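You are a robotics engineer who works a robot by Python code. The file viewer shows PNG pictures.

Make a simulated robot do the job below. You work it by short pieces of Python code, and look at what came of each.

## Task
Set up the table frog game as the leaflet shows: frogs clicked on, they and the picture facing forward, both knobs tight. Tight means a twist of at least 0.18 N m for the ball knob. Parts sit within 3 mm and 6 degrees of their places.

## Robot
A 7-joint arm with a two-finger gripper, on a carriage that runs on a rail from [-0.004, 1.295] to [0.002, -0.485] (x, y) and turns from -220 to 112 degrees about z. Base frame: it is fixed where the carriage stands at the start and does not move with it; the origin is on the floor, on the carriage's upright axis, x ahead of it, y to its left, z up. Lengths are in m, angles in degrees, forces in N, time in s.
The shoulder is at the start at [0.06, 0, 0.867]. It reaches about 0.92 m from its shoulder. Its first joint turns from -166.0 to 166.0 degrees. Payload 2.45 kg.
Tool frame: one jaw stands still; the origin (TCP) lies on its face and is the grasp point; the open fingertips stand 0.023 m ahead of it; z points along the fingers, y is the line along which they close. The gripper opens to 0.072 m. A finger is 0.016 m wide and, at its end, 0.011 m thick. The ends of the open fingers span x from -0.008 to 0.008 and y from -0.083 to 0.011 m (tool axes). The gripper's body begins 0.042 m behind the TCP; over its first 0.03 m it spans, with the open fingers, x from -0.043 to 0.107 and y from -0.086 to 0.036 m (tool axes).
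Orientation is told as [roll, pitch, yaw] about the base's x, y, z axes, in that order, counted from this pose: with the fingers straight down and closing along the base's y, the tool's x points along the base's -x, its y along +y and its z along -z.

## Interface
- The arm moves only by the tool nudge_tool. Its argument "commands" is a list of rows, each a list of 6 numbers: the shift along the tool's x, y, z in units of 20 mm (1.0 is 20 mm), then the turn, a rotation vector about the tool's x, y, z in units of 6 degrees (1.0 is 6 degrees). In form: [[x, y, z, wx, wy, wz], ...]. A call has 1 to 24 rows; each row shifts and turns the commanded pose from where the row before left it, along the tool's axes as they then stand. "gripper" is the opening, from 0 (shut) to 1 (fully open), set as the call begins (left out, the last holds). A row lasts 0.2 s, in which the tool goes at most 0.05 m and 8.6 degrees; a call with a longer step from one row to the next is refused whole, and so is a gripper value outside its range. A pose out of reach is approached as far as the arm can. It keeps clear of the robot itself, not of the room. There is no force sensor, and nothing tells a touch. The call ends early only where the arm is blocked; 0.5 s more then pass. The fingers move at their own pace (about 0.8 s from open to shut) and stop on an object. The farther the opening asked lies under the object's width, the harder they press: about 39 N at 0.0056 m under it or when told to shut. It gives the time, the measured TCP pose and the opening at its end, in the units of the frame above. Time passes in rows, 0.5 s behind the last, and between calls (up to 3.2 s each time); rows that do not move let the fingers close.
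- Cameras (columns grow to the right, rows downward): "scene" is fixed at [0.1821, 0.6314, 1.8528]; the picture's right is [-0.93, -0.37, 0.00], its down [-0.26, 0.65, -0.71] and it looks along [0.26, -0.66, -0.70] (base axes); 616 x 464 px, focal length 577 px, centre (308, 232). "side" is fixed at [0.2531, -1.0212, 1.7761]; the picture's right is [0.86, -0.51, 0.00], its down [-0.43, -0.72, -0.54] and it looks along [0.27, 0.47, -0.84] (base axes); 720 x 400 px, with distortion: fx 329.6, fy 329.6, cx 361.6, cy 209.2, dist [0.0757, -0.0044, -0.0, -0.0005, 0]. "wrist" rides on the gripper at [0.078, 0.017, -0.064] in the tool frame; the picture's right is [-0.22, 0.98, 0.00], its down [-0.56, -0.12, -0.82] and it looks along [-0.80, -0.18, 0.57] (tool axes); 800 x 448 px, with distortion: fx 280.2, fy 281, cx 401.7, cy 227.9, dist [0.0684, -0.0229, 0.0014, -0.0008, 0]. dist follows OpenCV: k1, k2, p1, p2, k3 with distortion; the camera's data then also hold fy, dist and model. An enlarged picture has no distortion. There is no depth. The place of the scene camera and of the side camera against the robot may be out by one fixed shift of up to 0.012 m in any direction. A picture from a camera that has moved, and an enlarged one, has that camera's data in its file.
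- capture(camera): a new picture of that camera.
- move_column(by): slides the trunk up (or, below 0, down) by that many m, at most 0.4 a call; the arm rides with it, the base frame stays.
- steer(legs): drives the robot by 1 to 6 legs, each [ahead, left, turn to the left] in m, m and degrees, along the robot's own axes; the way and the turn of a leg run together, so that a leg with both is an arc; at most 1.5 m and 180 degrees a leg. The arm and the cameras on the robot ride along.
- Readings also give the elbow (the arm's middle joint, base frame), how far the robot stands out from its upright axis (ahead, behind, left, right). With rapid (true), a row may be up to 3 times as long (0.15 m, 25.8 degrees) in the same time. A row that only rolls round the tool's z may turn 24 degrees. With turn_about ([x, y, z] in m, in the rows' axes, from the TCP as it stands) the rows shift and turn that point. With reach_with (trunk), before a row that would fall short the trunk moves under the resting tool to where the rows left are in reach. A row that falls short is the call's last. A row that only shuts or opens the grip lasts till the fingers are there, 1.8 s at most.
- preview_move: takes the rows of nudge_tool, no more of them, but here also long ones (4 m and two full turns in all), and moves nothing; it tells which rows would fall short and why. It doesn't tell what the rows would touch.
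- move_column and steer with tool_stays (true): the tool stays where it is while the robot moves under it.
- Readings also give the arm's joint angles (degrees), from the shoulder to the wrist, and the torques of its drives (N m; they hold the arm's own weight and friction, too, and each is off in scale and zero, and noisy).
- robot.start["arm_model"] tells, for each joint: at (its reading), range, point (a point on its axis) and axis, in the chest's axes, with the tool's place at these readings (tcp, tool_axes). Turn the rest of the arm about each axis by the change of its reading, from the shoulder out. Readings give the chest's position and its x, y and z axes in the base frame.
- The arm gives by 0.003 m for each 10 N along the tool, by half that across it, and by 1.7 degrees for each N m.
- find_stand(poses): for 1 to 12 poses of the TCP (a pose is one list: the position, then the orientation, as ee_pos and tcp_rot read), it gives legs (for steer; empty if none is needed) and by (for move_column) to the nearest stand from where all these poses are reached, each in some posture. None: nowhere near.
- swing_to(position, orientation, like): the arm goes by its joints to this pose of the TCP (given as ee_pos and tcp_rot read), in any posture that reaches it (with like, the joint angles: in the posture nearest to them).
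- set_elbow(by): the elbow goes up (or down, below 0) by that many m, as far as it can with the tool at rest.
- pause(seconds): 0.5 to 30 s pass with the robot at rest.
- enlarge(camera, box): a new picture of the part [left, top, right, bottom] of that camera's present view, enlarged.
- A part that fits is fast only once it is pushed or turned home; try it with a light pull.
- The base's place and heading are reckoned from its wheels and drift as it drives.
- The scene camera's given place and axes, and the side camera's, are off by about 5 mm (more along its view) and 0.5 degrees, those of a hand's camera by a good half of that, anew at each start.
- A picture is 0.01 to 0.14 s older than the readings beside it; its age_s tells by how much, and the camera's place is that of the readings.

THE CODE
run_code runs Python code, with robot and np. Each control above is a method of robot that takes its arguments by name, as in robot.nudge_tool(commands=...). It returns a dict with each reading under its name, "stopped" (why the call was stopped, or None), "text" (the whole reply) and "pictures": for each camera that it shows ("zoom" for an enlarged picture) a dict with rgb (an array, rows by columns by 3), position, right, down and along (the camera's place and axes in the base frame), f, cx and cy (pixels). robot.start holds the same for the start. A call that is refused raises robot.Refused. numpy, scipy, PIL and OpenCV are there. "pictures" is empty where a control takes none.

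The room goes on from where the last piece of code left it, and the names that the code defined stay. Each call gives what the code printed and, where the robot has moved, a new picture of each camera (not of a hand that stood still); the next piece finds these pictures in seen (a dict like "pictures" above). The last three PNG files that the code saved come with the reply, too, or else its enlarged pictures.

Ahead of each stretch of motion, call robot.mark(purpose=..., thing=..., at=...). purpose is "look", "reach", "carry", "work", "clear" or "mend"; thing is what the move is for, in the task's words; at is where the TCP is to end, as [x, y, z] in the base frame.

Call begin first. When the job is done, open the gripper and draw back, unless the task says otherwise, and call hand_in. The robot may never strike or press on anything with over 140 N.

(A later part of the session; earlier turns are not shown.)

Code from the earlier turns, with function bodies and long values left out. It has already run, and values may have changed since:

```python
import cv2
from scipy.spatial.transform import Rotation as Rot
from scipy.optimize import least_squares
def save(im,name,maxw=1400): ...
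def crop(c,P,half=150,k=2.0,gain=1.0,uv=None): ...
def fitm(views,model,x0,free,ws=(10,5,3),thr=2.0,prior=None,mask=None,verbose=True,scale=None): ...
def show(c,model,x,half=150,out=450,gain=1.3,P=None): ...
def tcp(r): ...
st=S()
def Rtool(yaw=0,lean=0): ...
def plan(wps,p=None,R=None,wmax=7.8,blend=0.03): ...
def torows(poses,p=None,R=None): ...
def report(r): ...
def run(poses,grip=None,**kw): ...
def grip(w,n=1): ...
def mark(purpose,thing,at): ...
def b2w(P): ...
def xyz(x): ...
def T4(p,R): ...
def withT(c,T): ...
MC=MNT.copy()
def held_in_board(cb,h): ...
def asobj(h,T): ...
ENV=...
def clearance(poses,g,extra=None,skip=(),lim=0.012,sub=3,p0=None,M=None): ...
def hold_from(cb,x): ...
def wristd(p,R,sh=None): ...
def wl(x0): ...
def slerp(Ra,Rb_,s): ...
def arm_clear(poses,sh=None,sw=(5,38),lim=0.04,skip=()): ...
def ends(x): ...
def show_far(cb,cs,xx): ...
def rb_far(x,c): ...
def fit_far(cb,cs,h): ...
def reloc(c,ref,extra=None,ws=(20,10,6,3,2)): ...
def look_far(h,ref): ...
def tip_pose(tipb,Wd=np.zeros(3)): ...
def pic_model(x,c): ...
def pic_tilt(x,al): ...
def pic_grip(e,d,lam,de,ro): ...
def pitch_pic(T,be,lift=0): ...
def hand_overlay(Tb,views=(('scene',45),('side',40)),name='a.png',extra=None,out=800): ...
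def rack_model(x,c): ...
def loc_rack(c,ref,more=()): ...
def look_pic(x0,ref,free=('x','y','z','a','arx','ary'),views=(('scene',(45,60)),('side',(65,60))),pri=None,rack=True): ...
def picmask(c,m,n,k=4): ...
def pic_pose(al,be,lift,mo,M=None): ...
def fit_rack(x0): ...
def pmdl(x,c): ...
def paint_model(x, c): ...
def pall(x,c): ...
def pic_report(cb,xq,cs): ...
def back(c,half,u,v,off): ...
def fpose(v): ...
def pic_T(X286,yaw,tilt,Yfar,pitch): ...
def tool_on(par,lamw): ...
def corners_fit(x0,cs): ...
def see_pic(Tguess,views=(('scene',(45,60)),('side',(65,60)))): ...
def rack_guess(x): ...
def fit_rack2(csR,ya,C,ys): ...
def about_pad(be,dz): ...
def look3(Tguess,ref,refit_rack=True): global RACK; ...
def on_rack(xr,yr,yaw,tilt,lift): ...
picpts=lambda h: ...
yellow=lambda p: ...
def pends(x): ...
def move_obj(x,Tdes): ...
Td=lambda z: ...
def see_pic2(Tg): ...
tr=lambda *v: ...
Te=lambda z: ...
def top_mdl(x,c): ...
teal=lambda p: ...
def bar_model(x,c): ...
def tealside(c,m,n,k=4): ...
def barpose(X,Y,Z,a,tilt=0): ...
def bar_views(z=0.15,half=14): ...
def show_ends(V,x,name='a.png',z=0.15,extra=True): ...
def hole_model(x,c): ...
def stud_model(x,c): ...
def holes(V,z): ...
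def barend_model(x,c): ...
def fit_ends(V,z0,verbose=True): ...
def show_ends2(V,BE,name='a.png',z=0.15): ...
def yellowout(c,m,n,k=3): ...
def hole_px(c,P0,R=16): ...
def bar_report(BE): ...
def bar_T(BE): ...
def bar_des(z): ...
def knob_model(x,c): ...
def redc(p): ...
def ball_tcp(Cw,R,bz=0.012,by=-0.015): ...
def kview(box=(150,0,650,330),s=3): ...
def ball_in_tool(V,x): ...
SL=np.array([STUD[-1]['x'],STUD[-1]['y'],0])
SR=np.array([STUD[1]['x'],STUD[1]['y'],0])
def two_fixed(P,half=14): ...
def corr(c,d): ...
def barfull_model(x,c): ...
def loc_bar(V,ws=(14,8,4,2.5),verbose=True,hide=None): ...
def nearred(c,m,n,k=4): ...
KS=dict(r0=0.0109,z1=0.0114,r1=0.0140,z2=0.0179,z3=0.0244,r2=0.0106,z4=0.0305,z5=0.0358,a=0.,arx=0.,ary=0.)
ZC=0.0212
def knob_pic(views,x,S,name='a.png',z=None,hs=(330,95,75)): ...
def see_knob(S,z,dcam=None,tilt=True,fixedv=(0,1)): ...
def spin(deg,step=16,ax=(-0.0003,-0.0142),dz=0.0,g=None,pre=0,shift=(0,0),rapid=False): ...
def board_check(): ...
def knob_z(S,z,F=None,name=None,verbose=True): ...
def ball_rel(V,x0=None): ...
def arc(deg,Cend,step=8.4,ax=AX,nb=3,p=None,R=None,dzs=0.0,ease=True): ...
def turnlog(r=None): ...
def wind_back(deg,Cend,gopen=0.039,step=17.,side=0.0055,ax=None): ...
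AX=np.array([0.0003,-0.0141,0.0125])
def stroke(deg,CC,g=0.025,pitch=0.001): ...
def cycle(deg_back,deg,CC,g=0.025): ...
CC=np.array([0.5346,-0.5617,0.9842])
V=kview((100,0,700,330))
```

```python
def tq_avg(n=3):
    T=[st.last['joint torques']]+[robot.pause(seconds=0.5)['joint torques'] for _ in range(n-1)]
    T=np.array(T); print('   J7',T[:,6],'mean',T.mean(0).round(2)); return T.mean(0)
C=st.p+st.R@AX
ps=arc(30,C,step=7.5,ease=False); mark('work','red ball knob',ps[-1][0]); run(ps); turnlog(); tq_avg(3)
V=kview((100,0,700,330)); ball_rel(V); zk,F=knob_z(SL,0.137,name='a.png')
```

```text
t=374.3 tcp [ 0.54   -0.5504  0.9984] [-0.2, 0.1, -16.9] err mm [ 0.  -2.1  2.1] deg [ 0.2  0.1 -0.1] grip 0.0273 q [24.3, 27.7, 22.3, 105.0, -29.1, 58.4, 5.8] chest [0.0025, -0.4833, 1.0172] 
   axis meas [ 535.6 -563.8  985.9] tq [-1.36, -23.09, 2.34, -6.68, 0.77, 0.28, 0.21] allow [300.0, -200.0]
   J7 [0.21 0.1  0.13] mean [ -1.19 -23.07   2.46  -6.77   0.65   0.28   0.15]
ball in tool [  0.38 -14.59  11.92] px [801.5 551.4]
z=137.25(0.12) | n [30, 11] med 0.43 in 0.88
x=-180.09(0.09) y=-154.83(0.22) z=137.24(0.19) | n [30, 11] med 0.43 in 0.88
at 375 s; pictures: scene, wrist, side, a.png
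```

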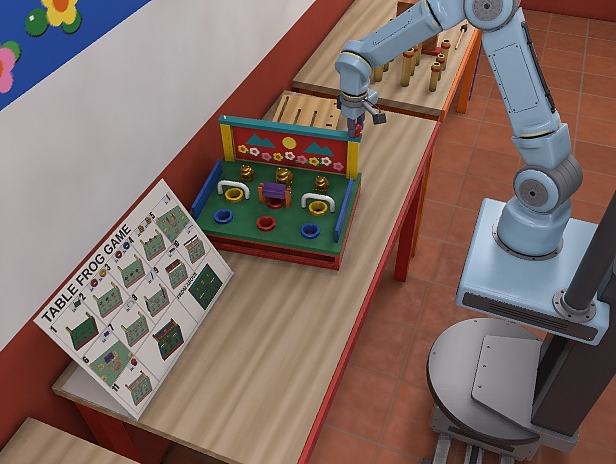

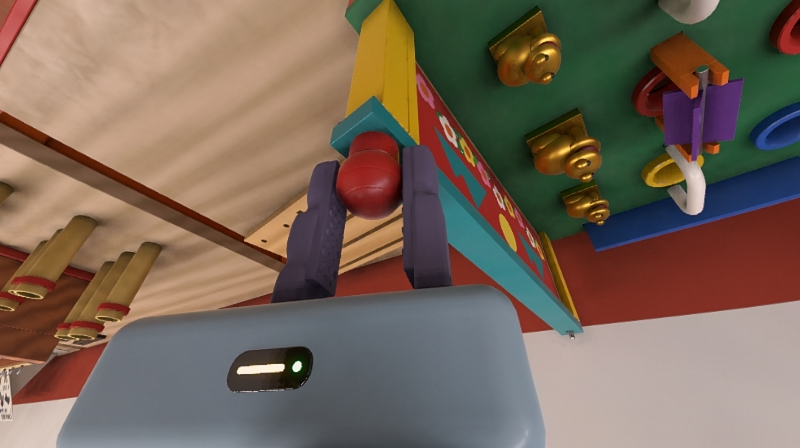

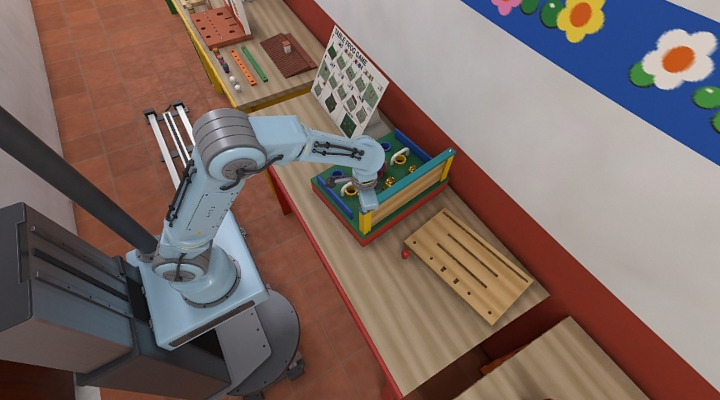

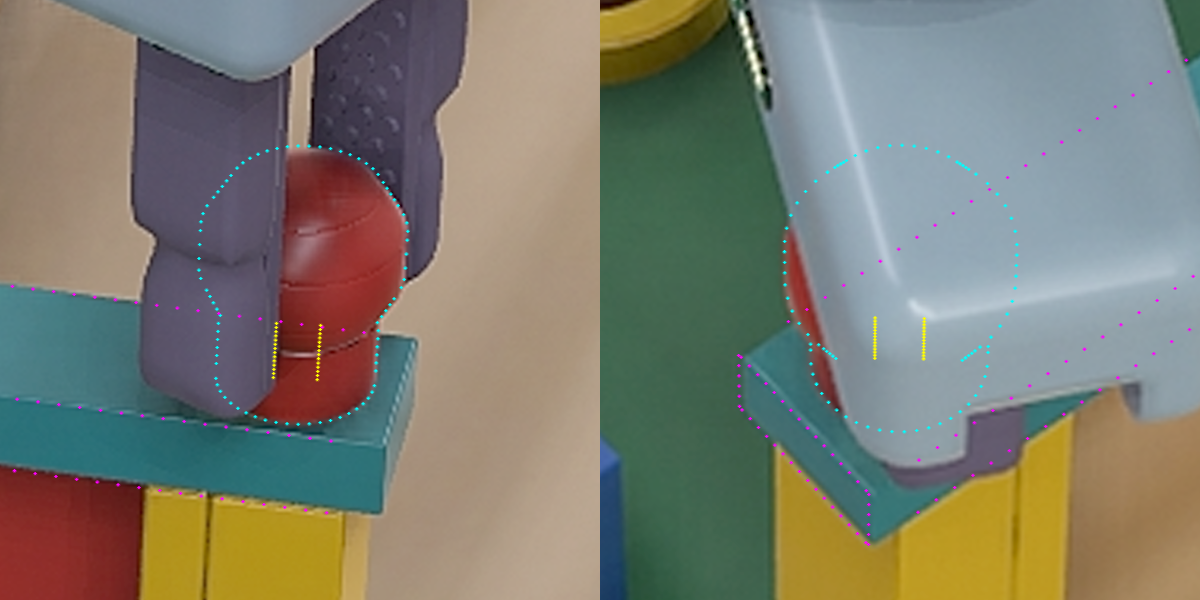

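```python
C=st.p+st.R@AX+[0.0003,-0.0005,0.0005]
ps=[(st.p,st.R)]*2+arc(8,C,step=4,ease=False,nb=2); mark('work','red ball knob',ps[-1][0]); run(ps,0.021); turnlog(); tq_avg(3)
V=kview((100,0,700,330)); ball_rel(V); zk,F=knob_z(SL,0.137,name='a.png')
```

```text
t=376.8 tcp [ 0.5412 -0.5501  0.9989] [0.0, 0.1, -24.9] err mm [-1.3 -0.3  2.1] deg [ 0.   0.1 -0.1] grip 0.0263 q [24.4, 27.9, 22.3, 104.5, -29.0, 58.7, 13.3] chest [0.0015, -0.4826, 1.0171] 
   axis meas [ 535.  -562.8  986.4] tq [-1.64, -23.13, 2.28, -7.96, 0.9, -0.32, 0.36] allow [290.0, -210.0]
   J7 [0.36 0.28 0.18] mean [ -1.68 -22.91   2.2   -8.19   0.5   -0.22   0.27]
ball in tool [ -0.17 -14.68  12.95] px [802.5 548.7]
z=137.30(0.11) | n [34, 0] med 0.41 in 0.76
x=-180.11(0.10) y=-154.84(0.27) z=137.28(0.22) | n [34, 0] med 0.37 in 0.82
at 378 s; pictures: scene, wrist, side, a.png
```

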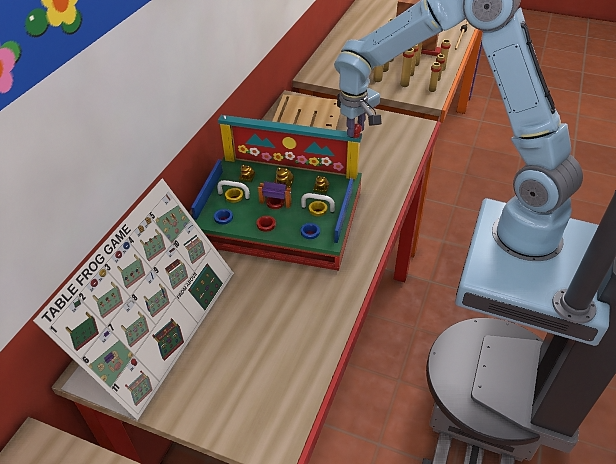

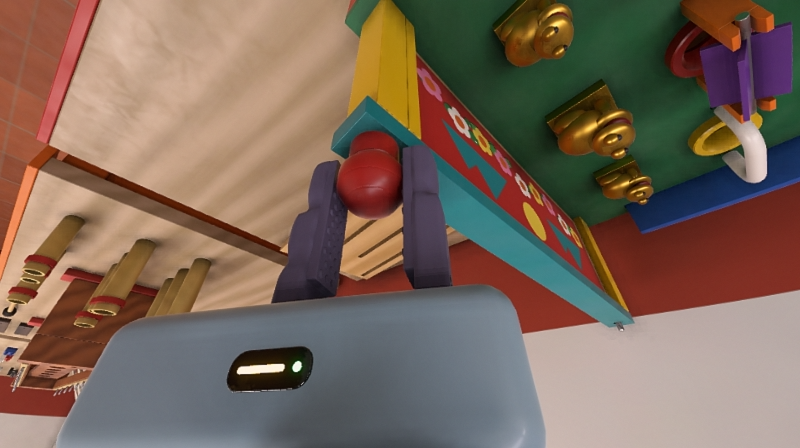

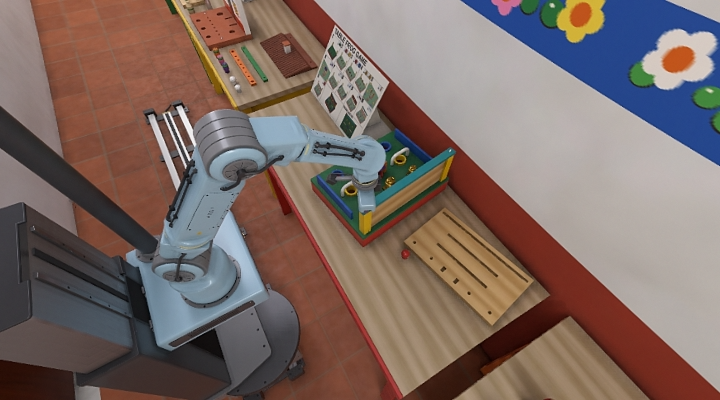

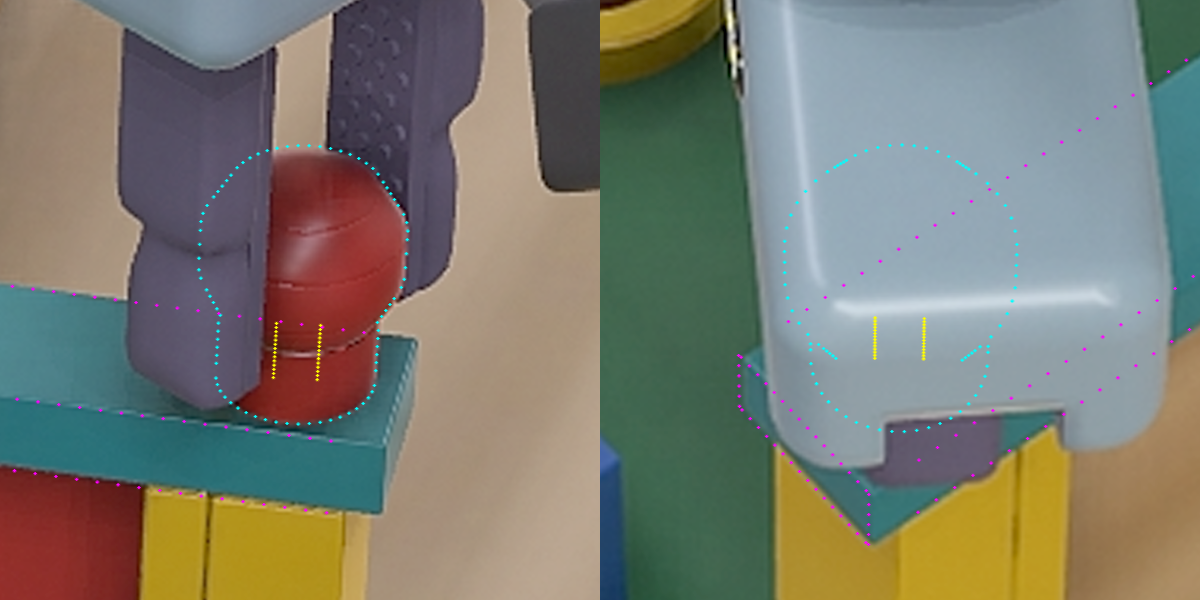

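```python
C=st.p+st.R@AX
ps=arc(6,C,step=3,ease=False,nb=2); mark('work','red ball knob',ps[-1][0]); run(ps); turnlog(); tq_avg(4)
V2=kview((100,0,700,330)); ball_rel(V2)
def ballcrop(V):
    Vt=withT(V,MC); return crop(Vt,[-0.0003,-0.0147,0.016],150,2.5,2.0)['rgb']
save(np.hstack([ballcrop(V),ballcrop(V2)]),'a.png',1600)
```

```text
t=378.5 tcp [ 0.5425 -0.5513  0.9988] [0.0, 0.1, -30.4] err mm [-1.8 -0.5  2. ] deg [ 0.   0.1 -0.6] grip 0.0263 q [23.4, 27.9, 20.9, 104.2, -28.2, 58.8, 17.8] chest [0.0018, -0.4827, 1.017] 
   axis meas [ 535.1 -563.3  986.3] tq [-1.69, -23.99, 2.68, -8.82, 0.96, -0.01, 0.39] allow [280.0, -210.0]
   J7 [0.39 0.43 0.25 0.22] mean [ -1.74 -24.29   2.78  -8.41   0.86  -0.22   0.32]
ball in tool [  0.18 -14.69  12.99] px [801.7 546.7]
at 380 s; pictures: scene, wrist, side, a.png
```

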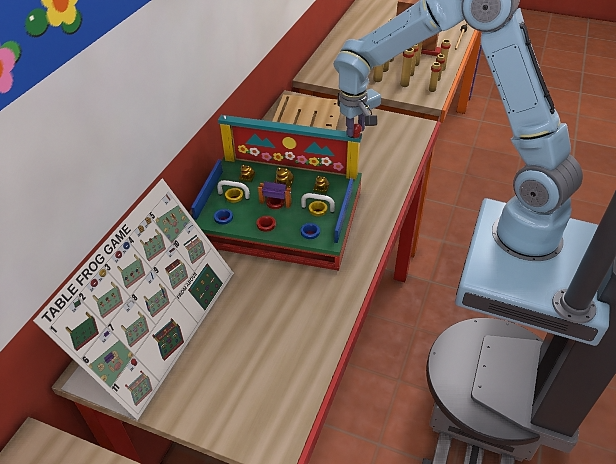

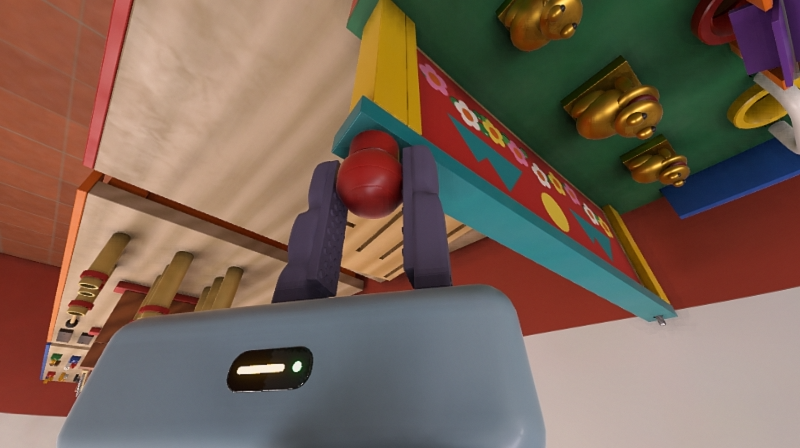

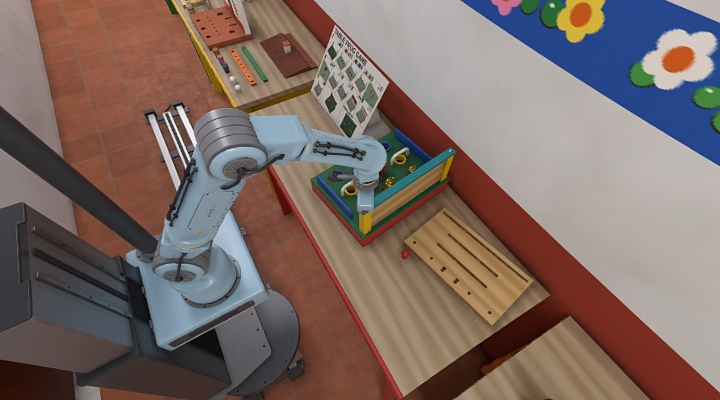

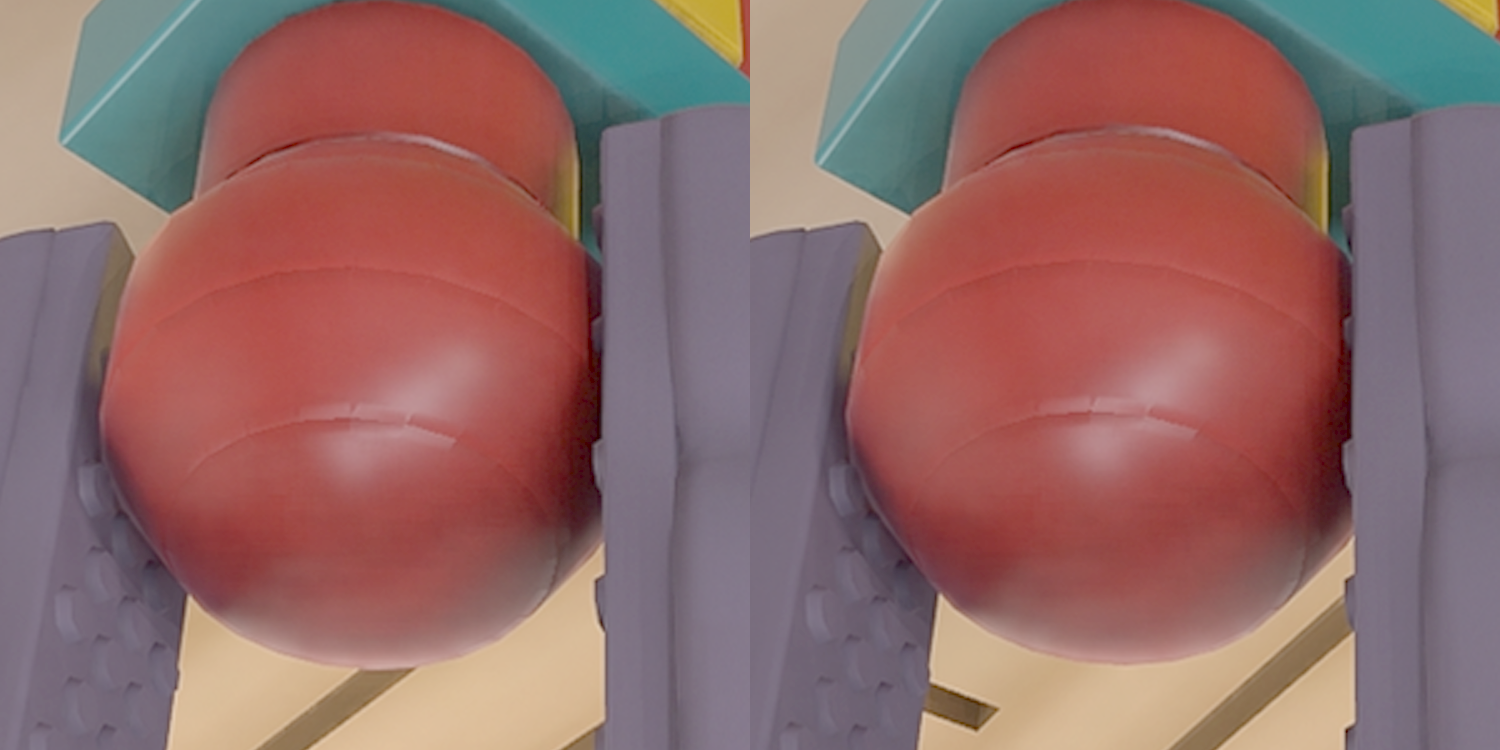

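```python
AM=robot.start['arm_model']; q0=np.array(AM['at']); PTS=np.array(AM['point']); AXS=np.array(AM['axis']); AXS/=np.linalg.norm(AXS,axis=1,keepdims=True); RNG=np.array(AM['range'])
Ttcp=T4(AM['tcp'],np.array(AM['tool_axes']).T)
def fk(q,chest):
    T=np.eye(4); pts=[]
    for i in range(7):
        pts.append(T[:3,:3]@PTS[i]+T[:3,3]+chest)
        Rr=Rot.from_rotvec(AXS[i]*np.radians(q[i]-q0[i])).as_matrix(); T=T@T4(PTS[i]-Rr@PTS[i],Rr)
    T=T@Ttcp; return T[:3,3]+chest,T[:3,:3],np.array(pts)
ch=np.array(st.last['chest position']); p,R,pts=fk(st.last['joint angles'],ch); print(p,tcp(st.last)[0],pts[3],st.last['elbow'])
def swivel(pts):
    S,E,W=pts[1],pts[3],pts[5]; u=(W-S)/np.linalg.norm(W-S); up=np.array([0,0,1.])-u*u[2]; up/=np.linalg.norm(up); rt=np.cross(u,up); return np.degrees(np.arctan2((E-S)@rt,(E-S)@up))
def ik(p,R,qs,chest,sw=None):
    def f(q):
        a,B,pts=fk(q,chest); r=np.r_[(a-p)*1000,np.degrees(Rot.from_matrix(R.T@B).as_rotvec())*3,(q-qs)*0.002]
        return r if sw is None else np.r_[r,((swivel(pts)-sw+180)%360-180)*0.1]
    r=least_squares(f,qs); return r.x,np.abs(r.fun[:6]).max()
CF=b2w(SR+[0,0,0.1413+ZC]); print(CF)
BZ=0.015
chH=np.array([0.002,-0.483,1.09])
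for sw in (-30,0,30):
  for seed in ([0,60,0,50,-40,50,150],[0,60,0,50,150,-60,0],[0,60,0,50,-150,50,0],[0,60,0,50,40,-50,-150]):
    out=[]; Rr=Rtool(178,-58); qm,e=ik(CF-Rr@[0,-0.014,BZ],Rr,np.array(seed,float),chH,sw)
    for sg in (1,-1):
        q=qm.copy()
        for d in np.arange(5,46,5):
            Rr=Rtool(178+sg*d,-58); q,e=ik(CF-Rr@[0,-0.014,BZ],Rr,q,chH,sw)
        out.append((q.round(),round(e,2)))
    print(sw,'start',out[0][0],'mid',qm.round(),'end',out[1][0],out[0][1],out[1][1])
```

```text
[ 0.5429 -0.5502  0.9985] [ 0.5425 -0.5513  0.9988] [ 0.2706 -0.5582  1.359 ] [0.2697, -0.5605, 1.3575]
[ 0.892  -0.5101  0.9915]
-30 start [  8.  83. -30.  17. -73. -71. 300.] mid [-12.  66. -33.  63. -63. -20. 278.] end [ -16.   74.  -31.   41. -199.  -46.  454.] 0.0 0.0
-30 start [  8.  83. -30.  17. 287. -71. -60.] mid [-12.  66. -33.  63. 297. -20. -82.] end [-16.  74. -31.  41. 161. -46.  94.] 0.0 0.0
-30 start [   8.   83.  -30.   17. -292.   71.   80.] mid [ -12.   66.  -33.   63. -253.   20.   88.] end [ -16.   74.  -31.   41. -403.   46.  250.] 0.0 0.0
-30 start [  8.  83. -30.  17. -73. -71. -60.] mid [-12.  66. -33.  63. -63. -20. -82.] end [ -16.   74.  -31.   41. -199.  -46.   94.] 0.0 0.0
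0 start [  12.   82.   -0.   17. -105.  -65.  299.] mid [  3.  62.   0.  63. -16.  -3. 197.] end [ -7.  71.  -0.  41. 129. -57. 108.] 0.0 0.0
0 start [12. 82. -0. 17. 40. 65. 84.] mid [  3.  62.   0.  63. 161.   3.  17.] end [  -7.   71.   -0.   41.  279.   57. -102.] 0.0 0.0
0 start [  12.   82.   -0.   17. -320.   65.   84.] mid [   3.   62.    0.   63. -197.    3.   14.] end [  -7.   71.   -0.   41.  -81.   57. -102.] 0.0 0.0
0 start [  12.   82.   -0.   17. -105.  -65.  -61.] mid [   3.   62.    0.   63.  -16.   -3. -163.] end [  -7.   71.   -0.   41.  129.  -57. -252.] 0.0 0.0
30 start [ 16.  83.  30.  17. 222. -61. -57.] mid [ 18.  66.  33.  63.  73. -18.  90.] end [  2.  74.  31.  41. 104. -70. 114.] 0.0 0.0
30 start [ 16.  83.  30.  17. 222. -61. -57.] mid [ 18.  66.  33.  63.  73. -18.  90.] end [  2.  74.  31.  41. 104. -70. 114.] 0.0 0.0
30 start [  16.   83.   30.   17.    9.   61. -270.] mid [  18.   66.   33.   63. -116.   18.  -99.] end [   2.   74.   31.   41. -115.   70. -105.] 0.0 0.0
30 start [  16.   83.   30.   17.  222.  -61. -417.] mid [  18.   66.   33.   63.   73.  -18. -270.] end [   2.   74.   31.   41.  104.  -70. -246.] 0.0 0.0
at 380 s; pictures: none, as the robot has not moved
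```

```python
def wrap(q): return (q+180)%360-180
def stroke_ik(posef,hw,chest,sw,seed,n=9):
    p,Rr=posef(0); qm,e=ik(p,Rr,np.array(seed,float),chest,sw); qm=wrap(qm); Q={0:qm}; em=e
    for sg in (1,-1):
        q=qm.copy()
        for k in range(1,n+1):
            p,Rr=posef(sg*hw*k/n); q,e=ik(p,Rr,q,chest,sw); Q[sg*k]=q; em=max(em,e)
    return np.array([Q[k] for k in range(n,-n-1,-1)]),em
def half_angle(lam,chest,D=0.728,bz=BZ,camup=True):
    sh=chest+[0.06,0,0]; out=[]
    for sg in (1,-1):
        for d in np.arange(0,70,0.5):
            Rr=Rtool(178+sg*d,-lam) if camup else Rtool(-2+sg*d,lam)
            if wristd(CF-Rr@[0,-0.014,bz],Rr,sh)>D: break
        out.append(d-0.5)
    return out
for lam,cz_,up_ in ((50,1.018,1),(50,1.08,1),(55,1.018,1),(45,1.08,1),(42,1.1,0)):
    chest=np.array([0.002,-0.483,cz_]); a,b_=half_angle(lam,chest,camup=up_); mid=(a-b_)/2; hw=(a+b_)/2
    print('lean',lam,'chest',cz_,'camup',up_,'half',a,b_)
    def pf(d):
        Rr=Rtool(178+mid+d,-lam) if up_ else Rtool(-2+mid+d,lam); return CF-Rr@[0,-0.014,BZ],Rr
    for sw in (-35,0,35):
        for seed in ([0,60,sw,50,-20,30,170 if up_ else 0],[0,60,sw,50,170,-30,0 if up_ else 170]):
            Q,em=stroke_ik(pf,hw,chest,sw,seed); ok=np.all((Q>RNG[:,0])&(Q<RNG[:,1]))
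            print('  sw',sw,Q[0,3:].round(),Q[9,3:].round(),Q[-1,3:].round(),'maxstep',np.abs(np.diff(Q,axis=0)).max().round(),'OK' if ok else '',round(em,1))
```

```text
lean 50 chest 1.018 camup 1 half 34.5 45.0
  sw -35 [28. 61. 68. 95.] [ 54.  50.  30. 145.] [ 27. -24.  62. 223.] maxstep 13.0  0.0
  sw -35 [ 28. -82. -68. -48.] [  54. -115.  -30.  -19.] [  27. -170.  -62.   77.] maxstep 14.0  0.0
  sw 0 [  28.   27.   58. -256.] [  54.  -18.   22. -170.] [  27.  -65.   67. -128.] maxstep 16.0  0.0
  sw 0 [ 28. 238. -58. -45.] [ 54. 173. -22.  21.] [ 27. 152. -67.  88.] maxstep 16.0  0.0
  sw 35 [  28.  -13.   54. -244.] [  54.  -81.   36. -143.] [  27. -104.   77. -127.] maxstep 14.0  0.0
  sw 35 [ 28. 195. -54. -35.] [ 54. 118. -36.  56.] [ 27. 119. -77.  96.] maxstep 13.0  0.0
lean 50 chest 1.08 camup 1 half 37.5 48.0
  sw -35 [28. 65. 67. 89.] [ 57.  62.  24. 137.] [ 27. -27.  61. 231.] maxstep 18.0  0.0
  sw -35 [ 28. -78. -67. -55.] [  57. -106.  -24.  -31.] [  27. -174.  -61.   84.] maxstep 18.0  0.0
  sw 0 [  28.   32.   57. -263.] [  57.  -23.   14. -161.] [  27.  -68.   66. -121.] maxstep 24.0  0.0
  sw 0 [ 28. 242. -57. -53.] [ 57. 164. -14.  26.] [ 27. 148. -66.  95.] maxstep 24.0  0.0
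  sw 35 [  28.   -8.   52. -251.] [  57.  -90.   31. -131.] [  27. -107.   77. -121.] maxstep 18.0  0.0
  sw 35 [ 28. 199. -52. -43.] [ 57. 106. -31.  65.] [ 27. 116. -77. 102.] maxstep 18.0  0.0
lean 55 chest 1.018 camup 1 half 39.0 48.5
  sw -35 [27. 68. 70. 86.] [ 59.  68.  23. 131.] [ 28. -32.  62. 232.] maxstep 21.0  0.0
  sw -35 [ 27. -73. -70. -55.] [  59. -101.  -23.  -37.] [  28. -178.  -62.   85.] maxstep 22.0  0.0
  sw 0 [  27.   35.   60. -266.] [  59.  -26.   12. -158.] [  28.  -73.   69. -121.] maxstep 31.0  0.0
  sw 0 [ 27. 247. -60. -54.] [ 59. 160. -12.  28.] [ 28. 145. -69.  97.] maxstep 31.0  0.0
  sw 35 [ 27. 205. -54. -46.] [ 59. 102. -30.  68.] [ 28. 113. -80. 104.] maxstep 21.0  0.0
  sw 35 [ 27. 205. -54. -46.] [ 59. 102. -31.  68.] [ 28. 113. -80. 104.] maxstep 21.0  0.0
lean 45 chest 1.08 camup 1 half 32.5 44.0
  sw -35 [28. 58. 64. 99.] [ 51.  46.  32. 149.] [ 27. -18.  60. 222.] maxstep 11.0  0.0
  sw -35 [ 28. -87. -64. -46.] [  51. -118.  -32.  -15.] [  27. -166.  -60.   74.] maxstep 12.0  0.0
  sw 0 [  28.   23.   55. -252.] [  51.  -18.   25. -171.] [  27.  -60.   65. -129.] maxstep 13.0  0.0
  sw 0 [ 28. 232. -55. -43.] [ 51. 175. -25.  21.] [ 27. 155. -65.  86.] maxstep 13.0  0.0
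  sw 35 [  28.  -19.   52. -239.] [  51.  -78.   37. -146.] [  27.  -99.   74. -127.] maxstep 12.0  0.0
  sw 35 [ 28. 189. -52. -31.] [ 51. 122. -37.  53.] [ 27. 122. -74.  94.] maxstep 12.0  0.0
lean 42 chest 1.1 camup 0 half 41.5 29.0
  sw -35 [ 28.  55.  71. -90.] [ 48.  53.  40. -49.] [28. -3. 52. 25.] maxstep 10.0 OK 0.0
  sw -35 [ 28. -85. -71. 130.] [  48. -106.  -40.  152.] [  28. -156.  -52.  232.] maxstep 10.0  0.0
  sw 0 [ 28.  21.  62. -81.] [ 48.   2.  29. -21.] [ 28. -47.  54.  37.] maxstep 10.0 OK 0.0
  sw 0 [  28. -125.  -62.  133.] [  48. -163.  -29.  174.] [  28. -198.  -54.  246.] maxstep 10.0  0.0
  sw 35 [ 28. -18.  59. -69.] [ 48. -59.  35.   9.] [ 28. -88.  62.  42.] maxstep 10.0 OK 0.0
  sw 35 [  28.  193.  -59. -217.] [  48.  139.  -35. -153.] [  28.  126.  -62. -104.] maxstep 9.0  0.0
at 380 s; pictures: none, as the robot has not moved
```

```python
ENV['knobL']=(-0.194,-0.166,-0.169,-0.141,0.137,0.173)
SHH=np.array([0.062,-0.483,1.099])
AXF=np.array([0.0,-0.0141,0.015])
def lean_for(yaw,C,D=0.727,lo=30.,sh=SHH):
    for lam in np.arange(lo,75,0.1):
        Rr=Rtool(yaw,lam)
        if wristd(C-Rr@AXF,Rr,sh)<=D: return lam
    return np.nan
print([(y,round(lean_for(y,CF),1)) for y in range(-45,56,5)])
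for lam in (38,40):
    ok=[y for y in range(-60,60) if wristd(CF+[0,0,0.019]-Rtool(y,lam)@AXF,Rtool(y,lam),SHH)<=0.728]; print(lam,'hover',ok[0],ok[-1])
    ok=[y for y in range(-60,60) if wristd(CF-Rtool(y,lam)@AXF,Rtool(y,lam),SHH)<=0.728]; print(lam,'seated',ok[0],ok[-1])
ps=[(CF-[0,0,0.0045]-Rtool(y,lean_for(y,CF,lo=36))@AXF,Rtool(y,lean_for(y,CF,lo=36))) for y in range(50,-41,-5)]
clearance(ps,0.039,p0=ps[0],lim=0.04,skip=('studR',)); arm_clear(ps,SHH,sw=(-60,-30,0,30,60),lim=0.06)
ps=[(CF-Rtool(y,40)@AXF,Rtool(y,40)) for y in range(36,-31,-5)]
clearance(ps,0.027,p0=ps[0],lim=0.04,skip=('studR',))
Q=[];q=np.array([10,80,0,28,20,60,-80.])
for y in range(50,-41,-10):
    Rr=Rtool(y,lean_for(y,CF,lo=36)); q,e=ik(CF-Rr@AXF,Rr,q,SHH-[0.06,0,0],10); Q.append(q.round())
print(np.array(Q))
```

```text
[(-45, np.float64(60.0)), (-40, np.float64(50.9)), (-35, np.float64(45.4)), (-30, np.float64(41.6)), (-25, np.float64(38.7)), (-20, np.float64(36.6)), (-15, np.float64(35.0)), (-10, np.float64(33.8)), (-5, np.float64(33.0)), (0, np.float64(32.5)), (5, np.float64(32.3)), (10, np.float64(32.4)), (15, np.float64(32.8)), (20, np.float64(33.6)), (25, np.float64(34.8)), (30, np.float64(36.6)), (35, np.float64(39.1)), (40, np.float64(42.7)), (45, np.float64(48.2)), (50, np.float64(57.8)), (55, nan)]
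38 hover -23 32
38 seated -24 33
40 hover -27 36
40 seated -28 37
clearance: fix-studL 7.4@19, mov-roomwall 8.1@1, fix-bar 9.7@3, mov-bar 11.0@19, body-roomwall 13.7@1, cam-bar 14.2@3, fix-roomwall 19.6@19, mov-studL 20.2@2, fix-pillarL 21.7@3, mov-pillarL 22.3@19, fix-panel 23.8@3, mov-panel 26.6@19, cam-panel 28.4@2, body-bar 33.6@1, box-roomwall 36.7@16 | rows 19
arm: all > 60 mm | max wrist 0.7270
clearance: fix-studL 8.8@14, mov-studL 9.3@14, fix-bar 14.2@1, mov-bar 14.2@1, body-roomwall 19.4@1, mov-roomwall 20.1@1, cam-bar 20.1@4, fix-roomwall 22.5@14, fix-pillarL 26.2@1, mov-pillarL 26.2@1, mov-panel 27.9@14, fix-panel 28.3@1, cam-panel 33.1@5, box-roomwall 36.1@14 | rows 14
[[  14.   78.   10.   28.   33.   65. -105.]
 [  10.   75.   10.   28.   12.   60.  -79.]
 [   8.   74.   10.   28.   -0.   58.  -60.]
 [   7.   71.   11.   34.   -5.   50.  -44.]
 [   6.   69.   11.   37.  -13.   44.  -26.]
 [   4.   70.   11.   37.  -24.   44.   -7.]
 [   2.   71.   11.   34.  -35.   47.    8.]
 [   0.   74.   10.   28.  -45.   54.   20.]
 [  -2.   74.   10.   28.  -58.   55.   38.]
 [  -4.   76.   10.   28.  -76.   58.   58.]]
at 380 s; pictures: none, as the robot has not moved
```

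```python
pm_,Rm2=tcp(st.last); st.p=st.p+[0,0,0.0025]   # the arm's own aim stands about 2.5 mm higher than my record of it
C2=b2w(np.array([-0.1095,-0.2862,-0.070+ZC]))
Rk=Rtool(10,40); g2=C2-Rk@[0,-0.019,0.015]; hov=g2+[0,0,0.022]-Rk[:,2]*0.016
p1=st.p+st.R[:,1]*0.004
wps=[(p1,st.R,0.005,0.001),(p1+[0,0,0.045],st.R,0.022,0.02),(np.array([hov[0]-0.03,hov[1]-0.015,p1[2]+0.005]),slerp(st.R,Rk,0.5),0.04,0.06),(hov+[-0.012,0,0.05],Rk,0.04,0.03),(hov,Rk,0.02)]
ps=plan(wps)
b=clearance(ps,0.038,lim=0.025); arm_clear(ps)
t=robot.preview_move(commands=torows(ps[:24]))['text']; print(t[:300])
assert 'every row' in t and all(v[0]>0.008 or v[1]<=3 or k[1]=='knob2' for k,v in b.items())
mark('clear','red ball knob',p1+[0,0,0.045]); grip(0.038)
mark('reach','second red ball knob',hov); run(ps)
VM1=kview()
xm1=fitm([VM1],knob_model,dict(KS,x=-0.1095,y=-0.2862,z=-0.070),['x','y','z'],ws=(30,15,6,3),mask=nearred)
print('ball in tool',(ball_in_tool(VM1,xm1)*1000).round(1))
zk,F=knob_z(SL,0.137)
save(np.hstack([show(VM1,knob_model,xm1,260,600,1.4,xyz(xm1)+[0,0,0.017])]+[cv2.resize(crop(c,SL+[0,0,0.15],h,300/h,1.3)['rgb'],(600,600)) for c,h in zip(F,(95,75))]),'a.png',1800)
```

```text
clearance: fix-knobL -3.0@1, mov-knobL 1.9@2, fix-studR 8.4@1, fix-knob2 8.9@14, fix-bar 10.3@1, mov-knob2 10.5@14, mov-bar 10.7@1, mov-studR 16.8@1, fix-pillarR 22.3@1, mov-pillarR 23.1@1, fix-panel 23.3@1 | rows 14
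arm: all > 40 mm | max wrist 0.5286
every row is in reach
t=380.6 tcp [ 0.5437 -0.5501  0.9995] [0.0, 0.1, -31.2] err mm [-0.6  0.7  0.2] deg [-0.   0.1  0.2] grip 0.0385 q [23.1, 28.0, 20.7, 103.8, -28.2, 59.2, 18.5] chest [0.0019, -0.4825, 1.0171] 
t=383.9 tcp [ 0.6019 -0.6669  0.8257] [0.3, -39.9, 9.9] err mm [ 0.2 -0.3 -0.2] deg [-0.2  0.1  0.1] grip 0.0385 q [45.9, 52.2, 27.7, 112.4, -20.8, -14.6, -15.1] chest [0.0017, -0.4824, 1.0171] 
x=-108.58(0.18) y=-288.01(0.05) z=-69.56(0.10) | n [79] med 0.57 in 0.86
ball in tool [ 12.8 -21.6  49.5]
z=137.13(0.06) | n [86, 85] med 0.37 in 0.93
x=-180.10(0.04) y=-154.81(0.05) z=137.12(0.06) | n [86, 85] med 0.38 in 0.94
at 384 s; pictures: scene, wrist, side, a.png
```

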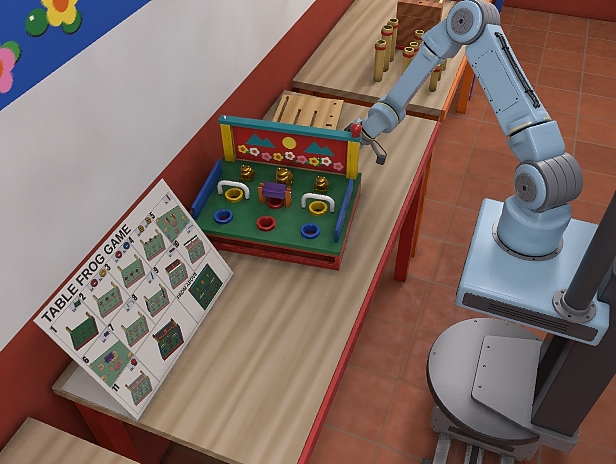

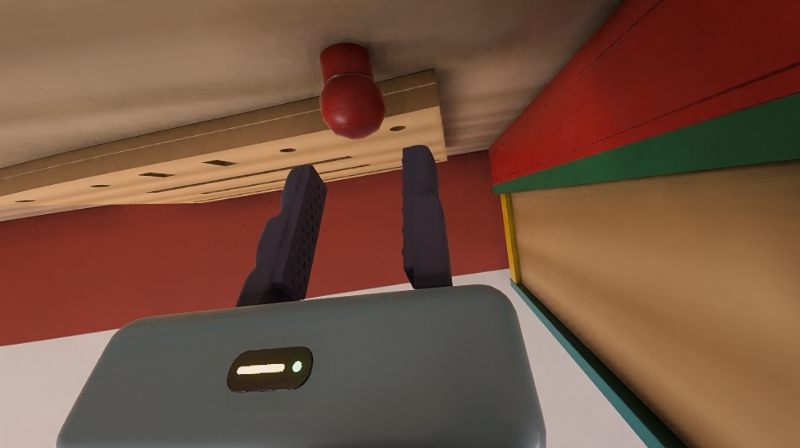

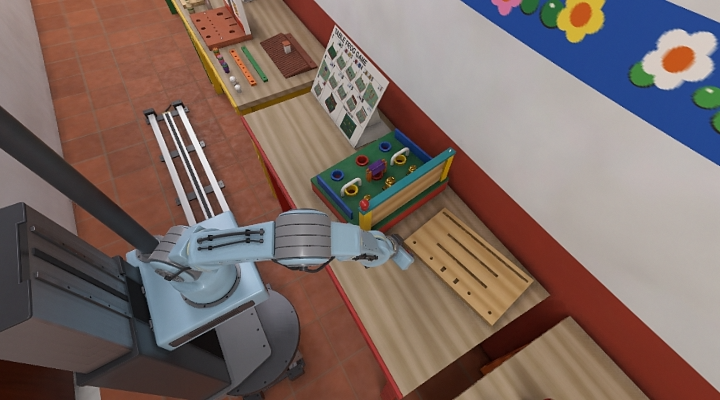

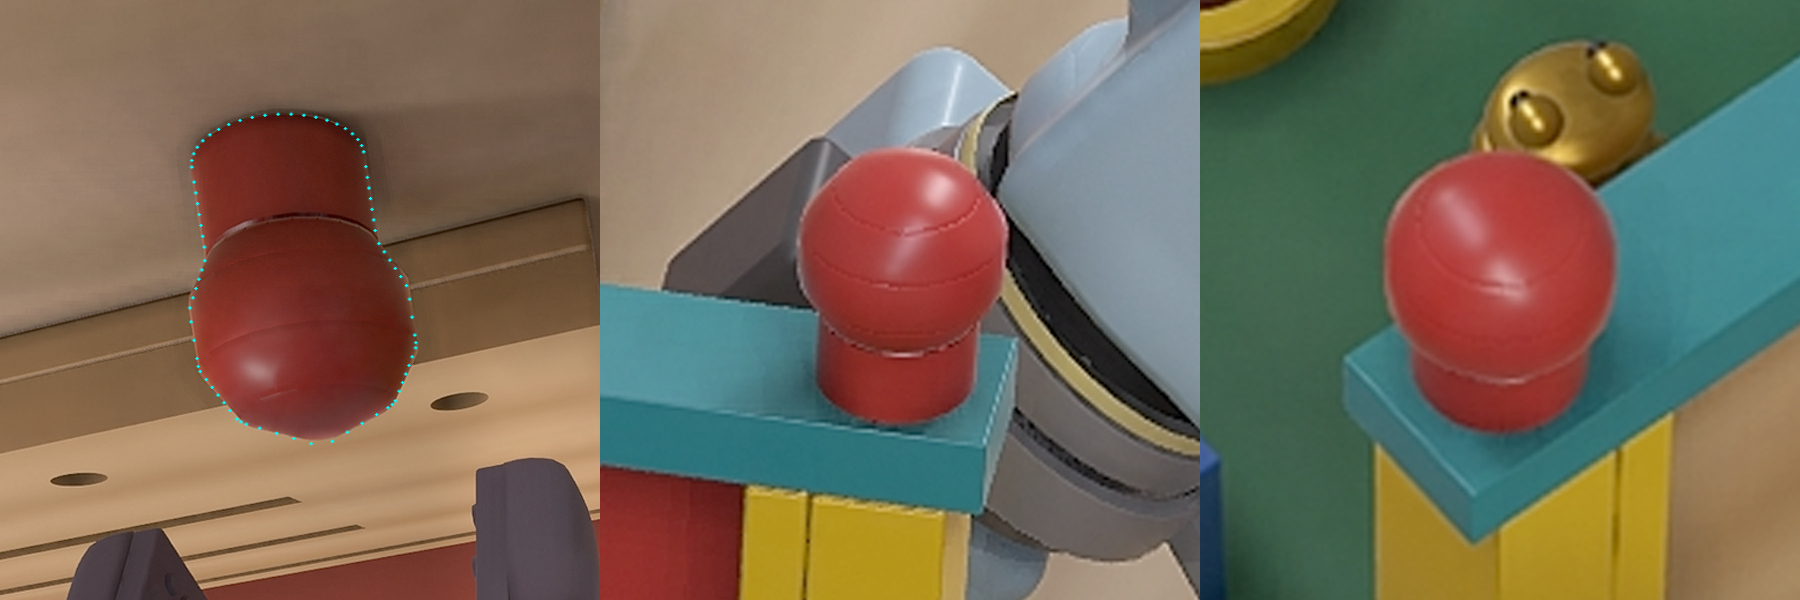

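```python
bt=ball_in_tool(VM1,xm1)
pg=st.p+st.R@(bt-[-0.0005,-0.0165,0.015]); yv=st.R[:,1]
wps=[(pg+yv*0.002+[0,0,0.007]-st.R[:,2]*0.010,st.R,0.012,0.006),(pg,st.R,0.006)]
ps=plan(wps); clearance(ps,0.038,lim=0.02,skip=('knob2',))
mark('reach','second red ball knob',pg); run(ps)
VM2=kview(); xm2=fitm([VM2],knob_model,xm1,['x','y','z'],ws=(24,12,6,3),mask=nearred)
print('ball in tool',(ball_in_tool(VM2,xm2)*1000).round(1))
save(show(VM2,knob_model,xm2,300,900,1.6,xyz(xm2)+[0,0,0.017]),'a.png')
```

```text
clearance: fix-table 9.2@6, mov-table 9.2@6, mov-rack 10.5@6, fix-rack 12.0@6, cam-table 15.1@6 | rows 6
t=385.5 tcp [ 0.6144 -0.6679  0.7906] [0.3, -39.9, 9.8] err mm [ 0.1  1.6 -0.4] deg [-0.2  0.1  0.2] grip 0.0385 q [43.9, 57.1, 25.7, 108.8, -20.4, -16.4, -15.5] chest [0.0019, -0.4824, 1.017] 
x=-107.41(0.25) y=-287.95(0.08) z=-70.37(0.08) | n [69] med 0.75 in 0.68
ball in tool [ -0.9 -16.9  14.3]
at 386 s; pictures: scene, wrist, side, a.png
```

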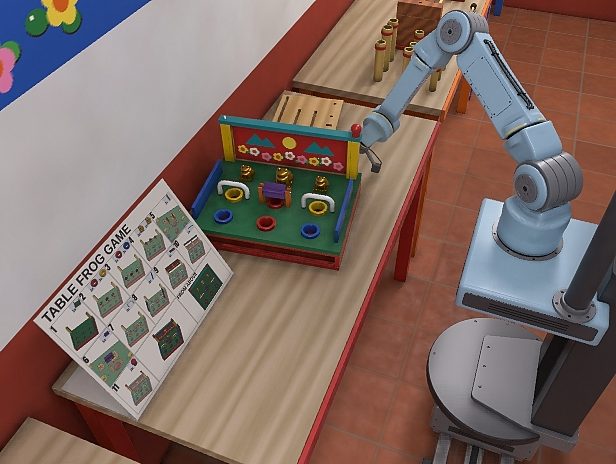

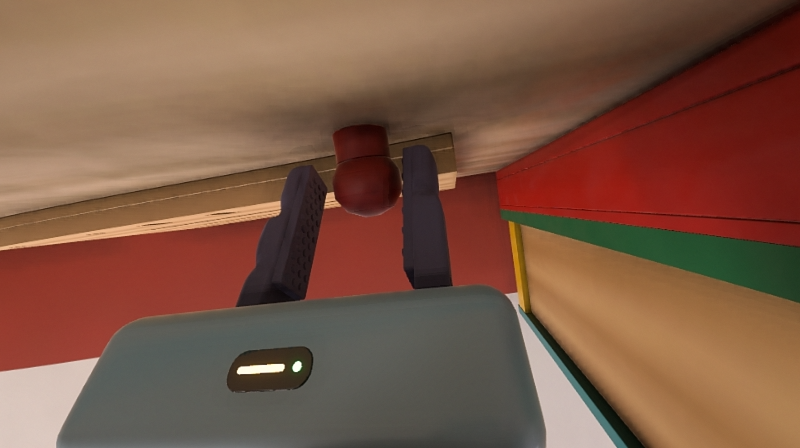

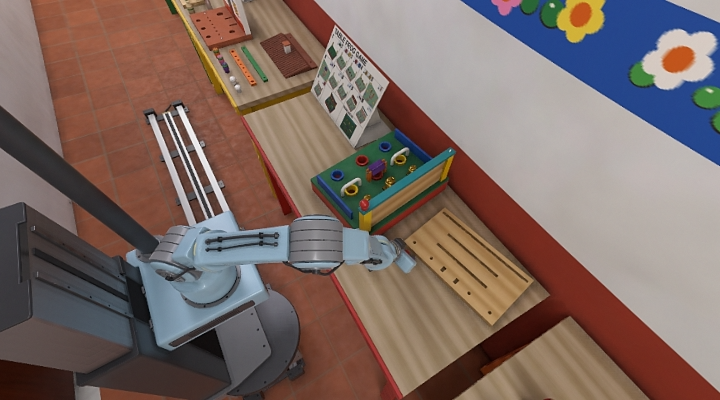

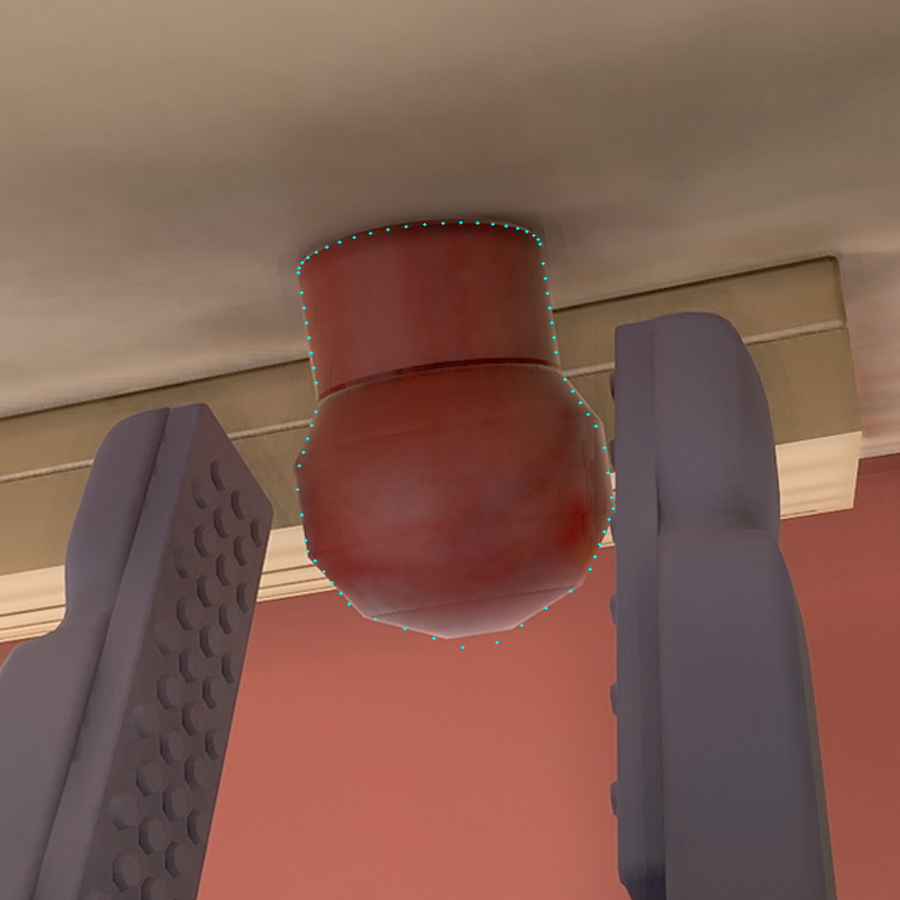

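```python
p=st.p+st.R@[-0.0003,-0.0021,-0.0005]
run([(p,st.R)]); grip(0.0245)
VM3=kview(); xm3=fitm([VM3],knob_model,xm2,['x','y','z'],ws=(12,6,3),mask=nearred)
xm3=fitm([VM3],knob_model,xm3,['x','y','z','arx'],ws=(6,3),mask=nearred)
print('ball in tool',(ball_in_tool(VM3,xm3)*1000).round(1))
assert 0.026<st.last['grip_width']<0.028 and abs(xm3['arx'])<3
z0=st.last['chest position'][2]
mark('carry','second red ball knob',st.p+[0,0,0.082])
r=robot.move_column(by=0.082); print(r['text'][:200]); st.p=st.p+[0,0,r['chest position'][2]-z0]; report(r)
VM4=kview(); hK=hold_from(VM3,xm3)
x_=asobj(hK,held_in_board(VM4,hK)); xm4=fitm([VM4],knob_model,x_,['x','y','z'],ws=(6,3),mask=nearred); print('ball in tool',(ball_in_tool(VM4,xm4)*1000).round(1))
save(np.hstack([show(VM3,knob_model,xm3,300,700,1.6,xyz(xm3)+[0,0,0.017]),show(VM4,knob_model,x_,300,700,1.6,xyz(x_)+[0,0,0.017])]),'a.png')
```

```text
t=386.0 tcp [ 0.614  -0.6694  0.7914] [0.3, -39.9, 9.8] err mm [-0.6  2.2 -0.2] deg [-0.2  0.1  0.2] grip 0.0385 q [44.2, 57.2, 25.9, 108.7, -20.8, -16.1, -15.6] chest [0.0018, -0.4826, 1.017] 
t=386.8 tcp [ 0.614  -0.6693  0.7913] [0.3, -39.9, 9.8] err mm [-0.6  2.3 -0.3] deg [-0.2  0.1  0.2] grip 0.0269 q [44.2, 57.2, 25.9, 108.7, -20.8, -16.1, -15.6] chest [0.0019, -0.4825, 1.017] 
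x=-108.20(0.33) y=-287.98(0.10) z=-67.78(0.10) | n [61] med 0.97 in 0.72
x=-107.91(0.21) y=-287.90(0.08) z=-67.69(0.07) arx=0.45(0.23) | n [63] med 0.66 in 0.73
ball in tool [ -1.5 -15.2  14.7]
clock: 388.4
ee_pos: [0.6132, -0.6707, 0.8732]
tcp_rot: [0.3, -40.0, 9.8]
grip_width: 0.0269
joint angles: [43.6, 57.0, 25.1, 108.7, -22.7, -16.5, -13.1]
joint torques: [0.22, -29.18, 3.35, -3.71, -0.
t=388.4 tcp [ 0.6132 -0.6707  0.8732] [0.3, -40.0, 9.8] err mm [-1.4  0.9 -1.1] deg [-0.2 -0.   0.2] grip 0.0269 q [43.6, 57.0, 25.1, 108.7, -22.7, -16.5, -13.1] chest [0.002, -0.4834, 1.0997] 
x=-109.33(0.39) y=-288.33(0.11) z=13.16(0.12) | n [58] med 0.93 in 0.71
ball in tool [ -1.1 -15.   14.4]
at 388 s; pictures: scene, wrist, side, a.png
```

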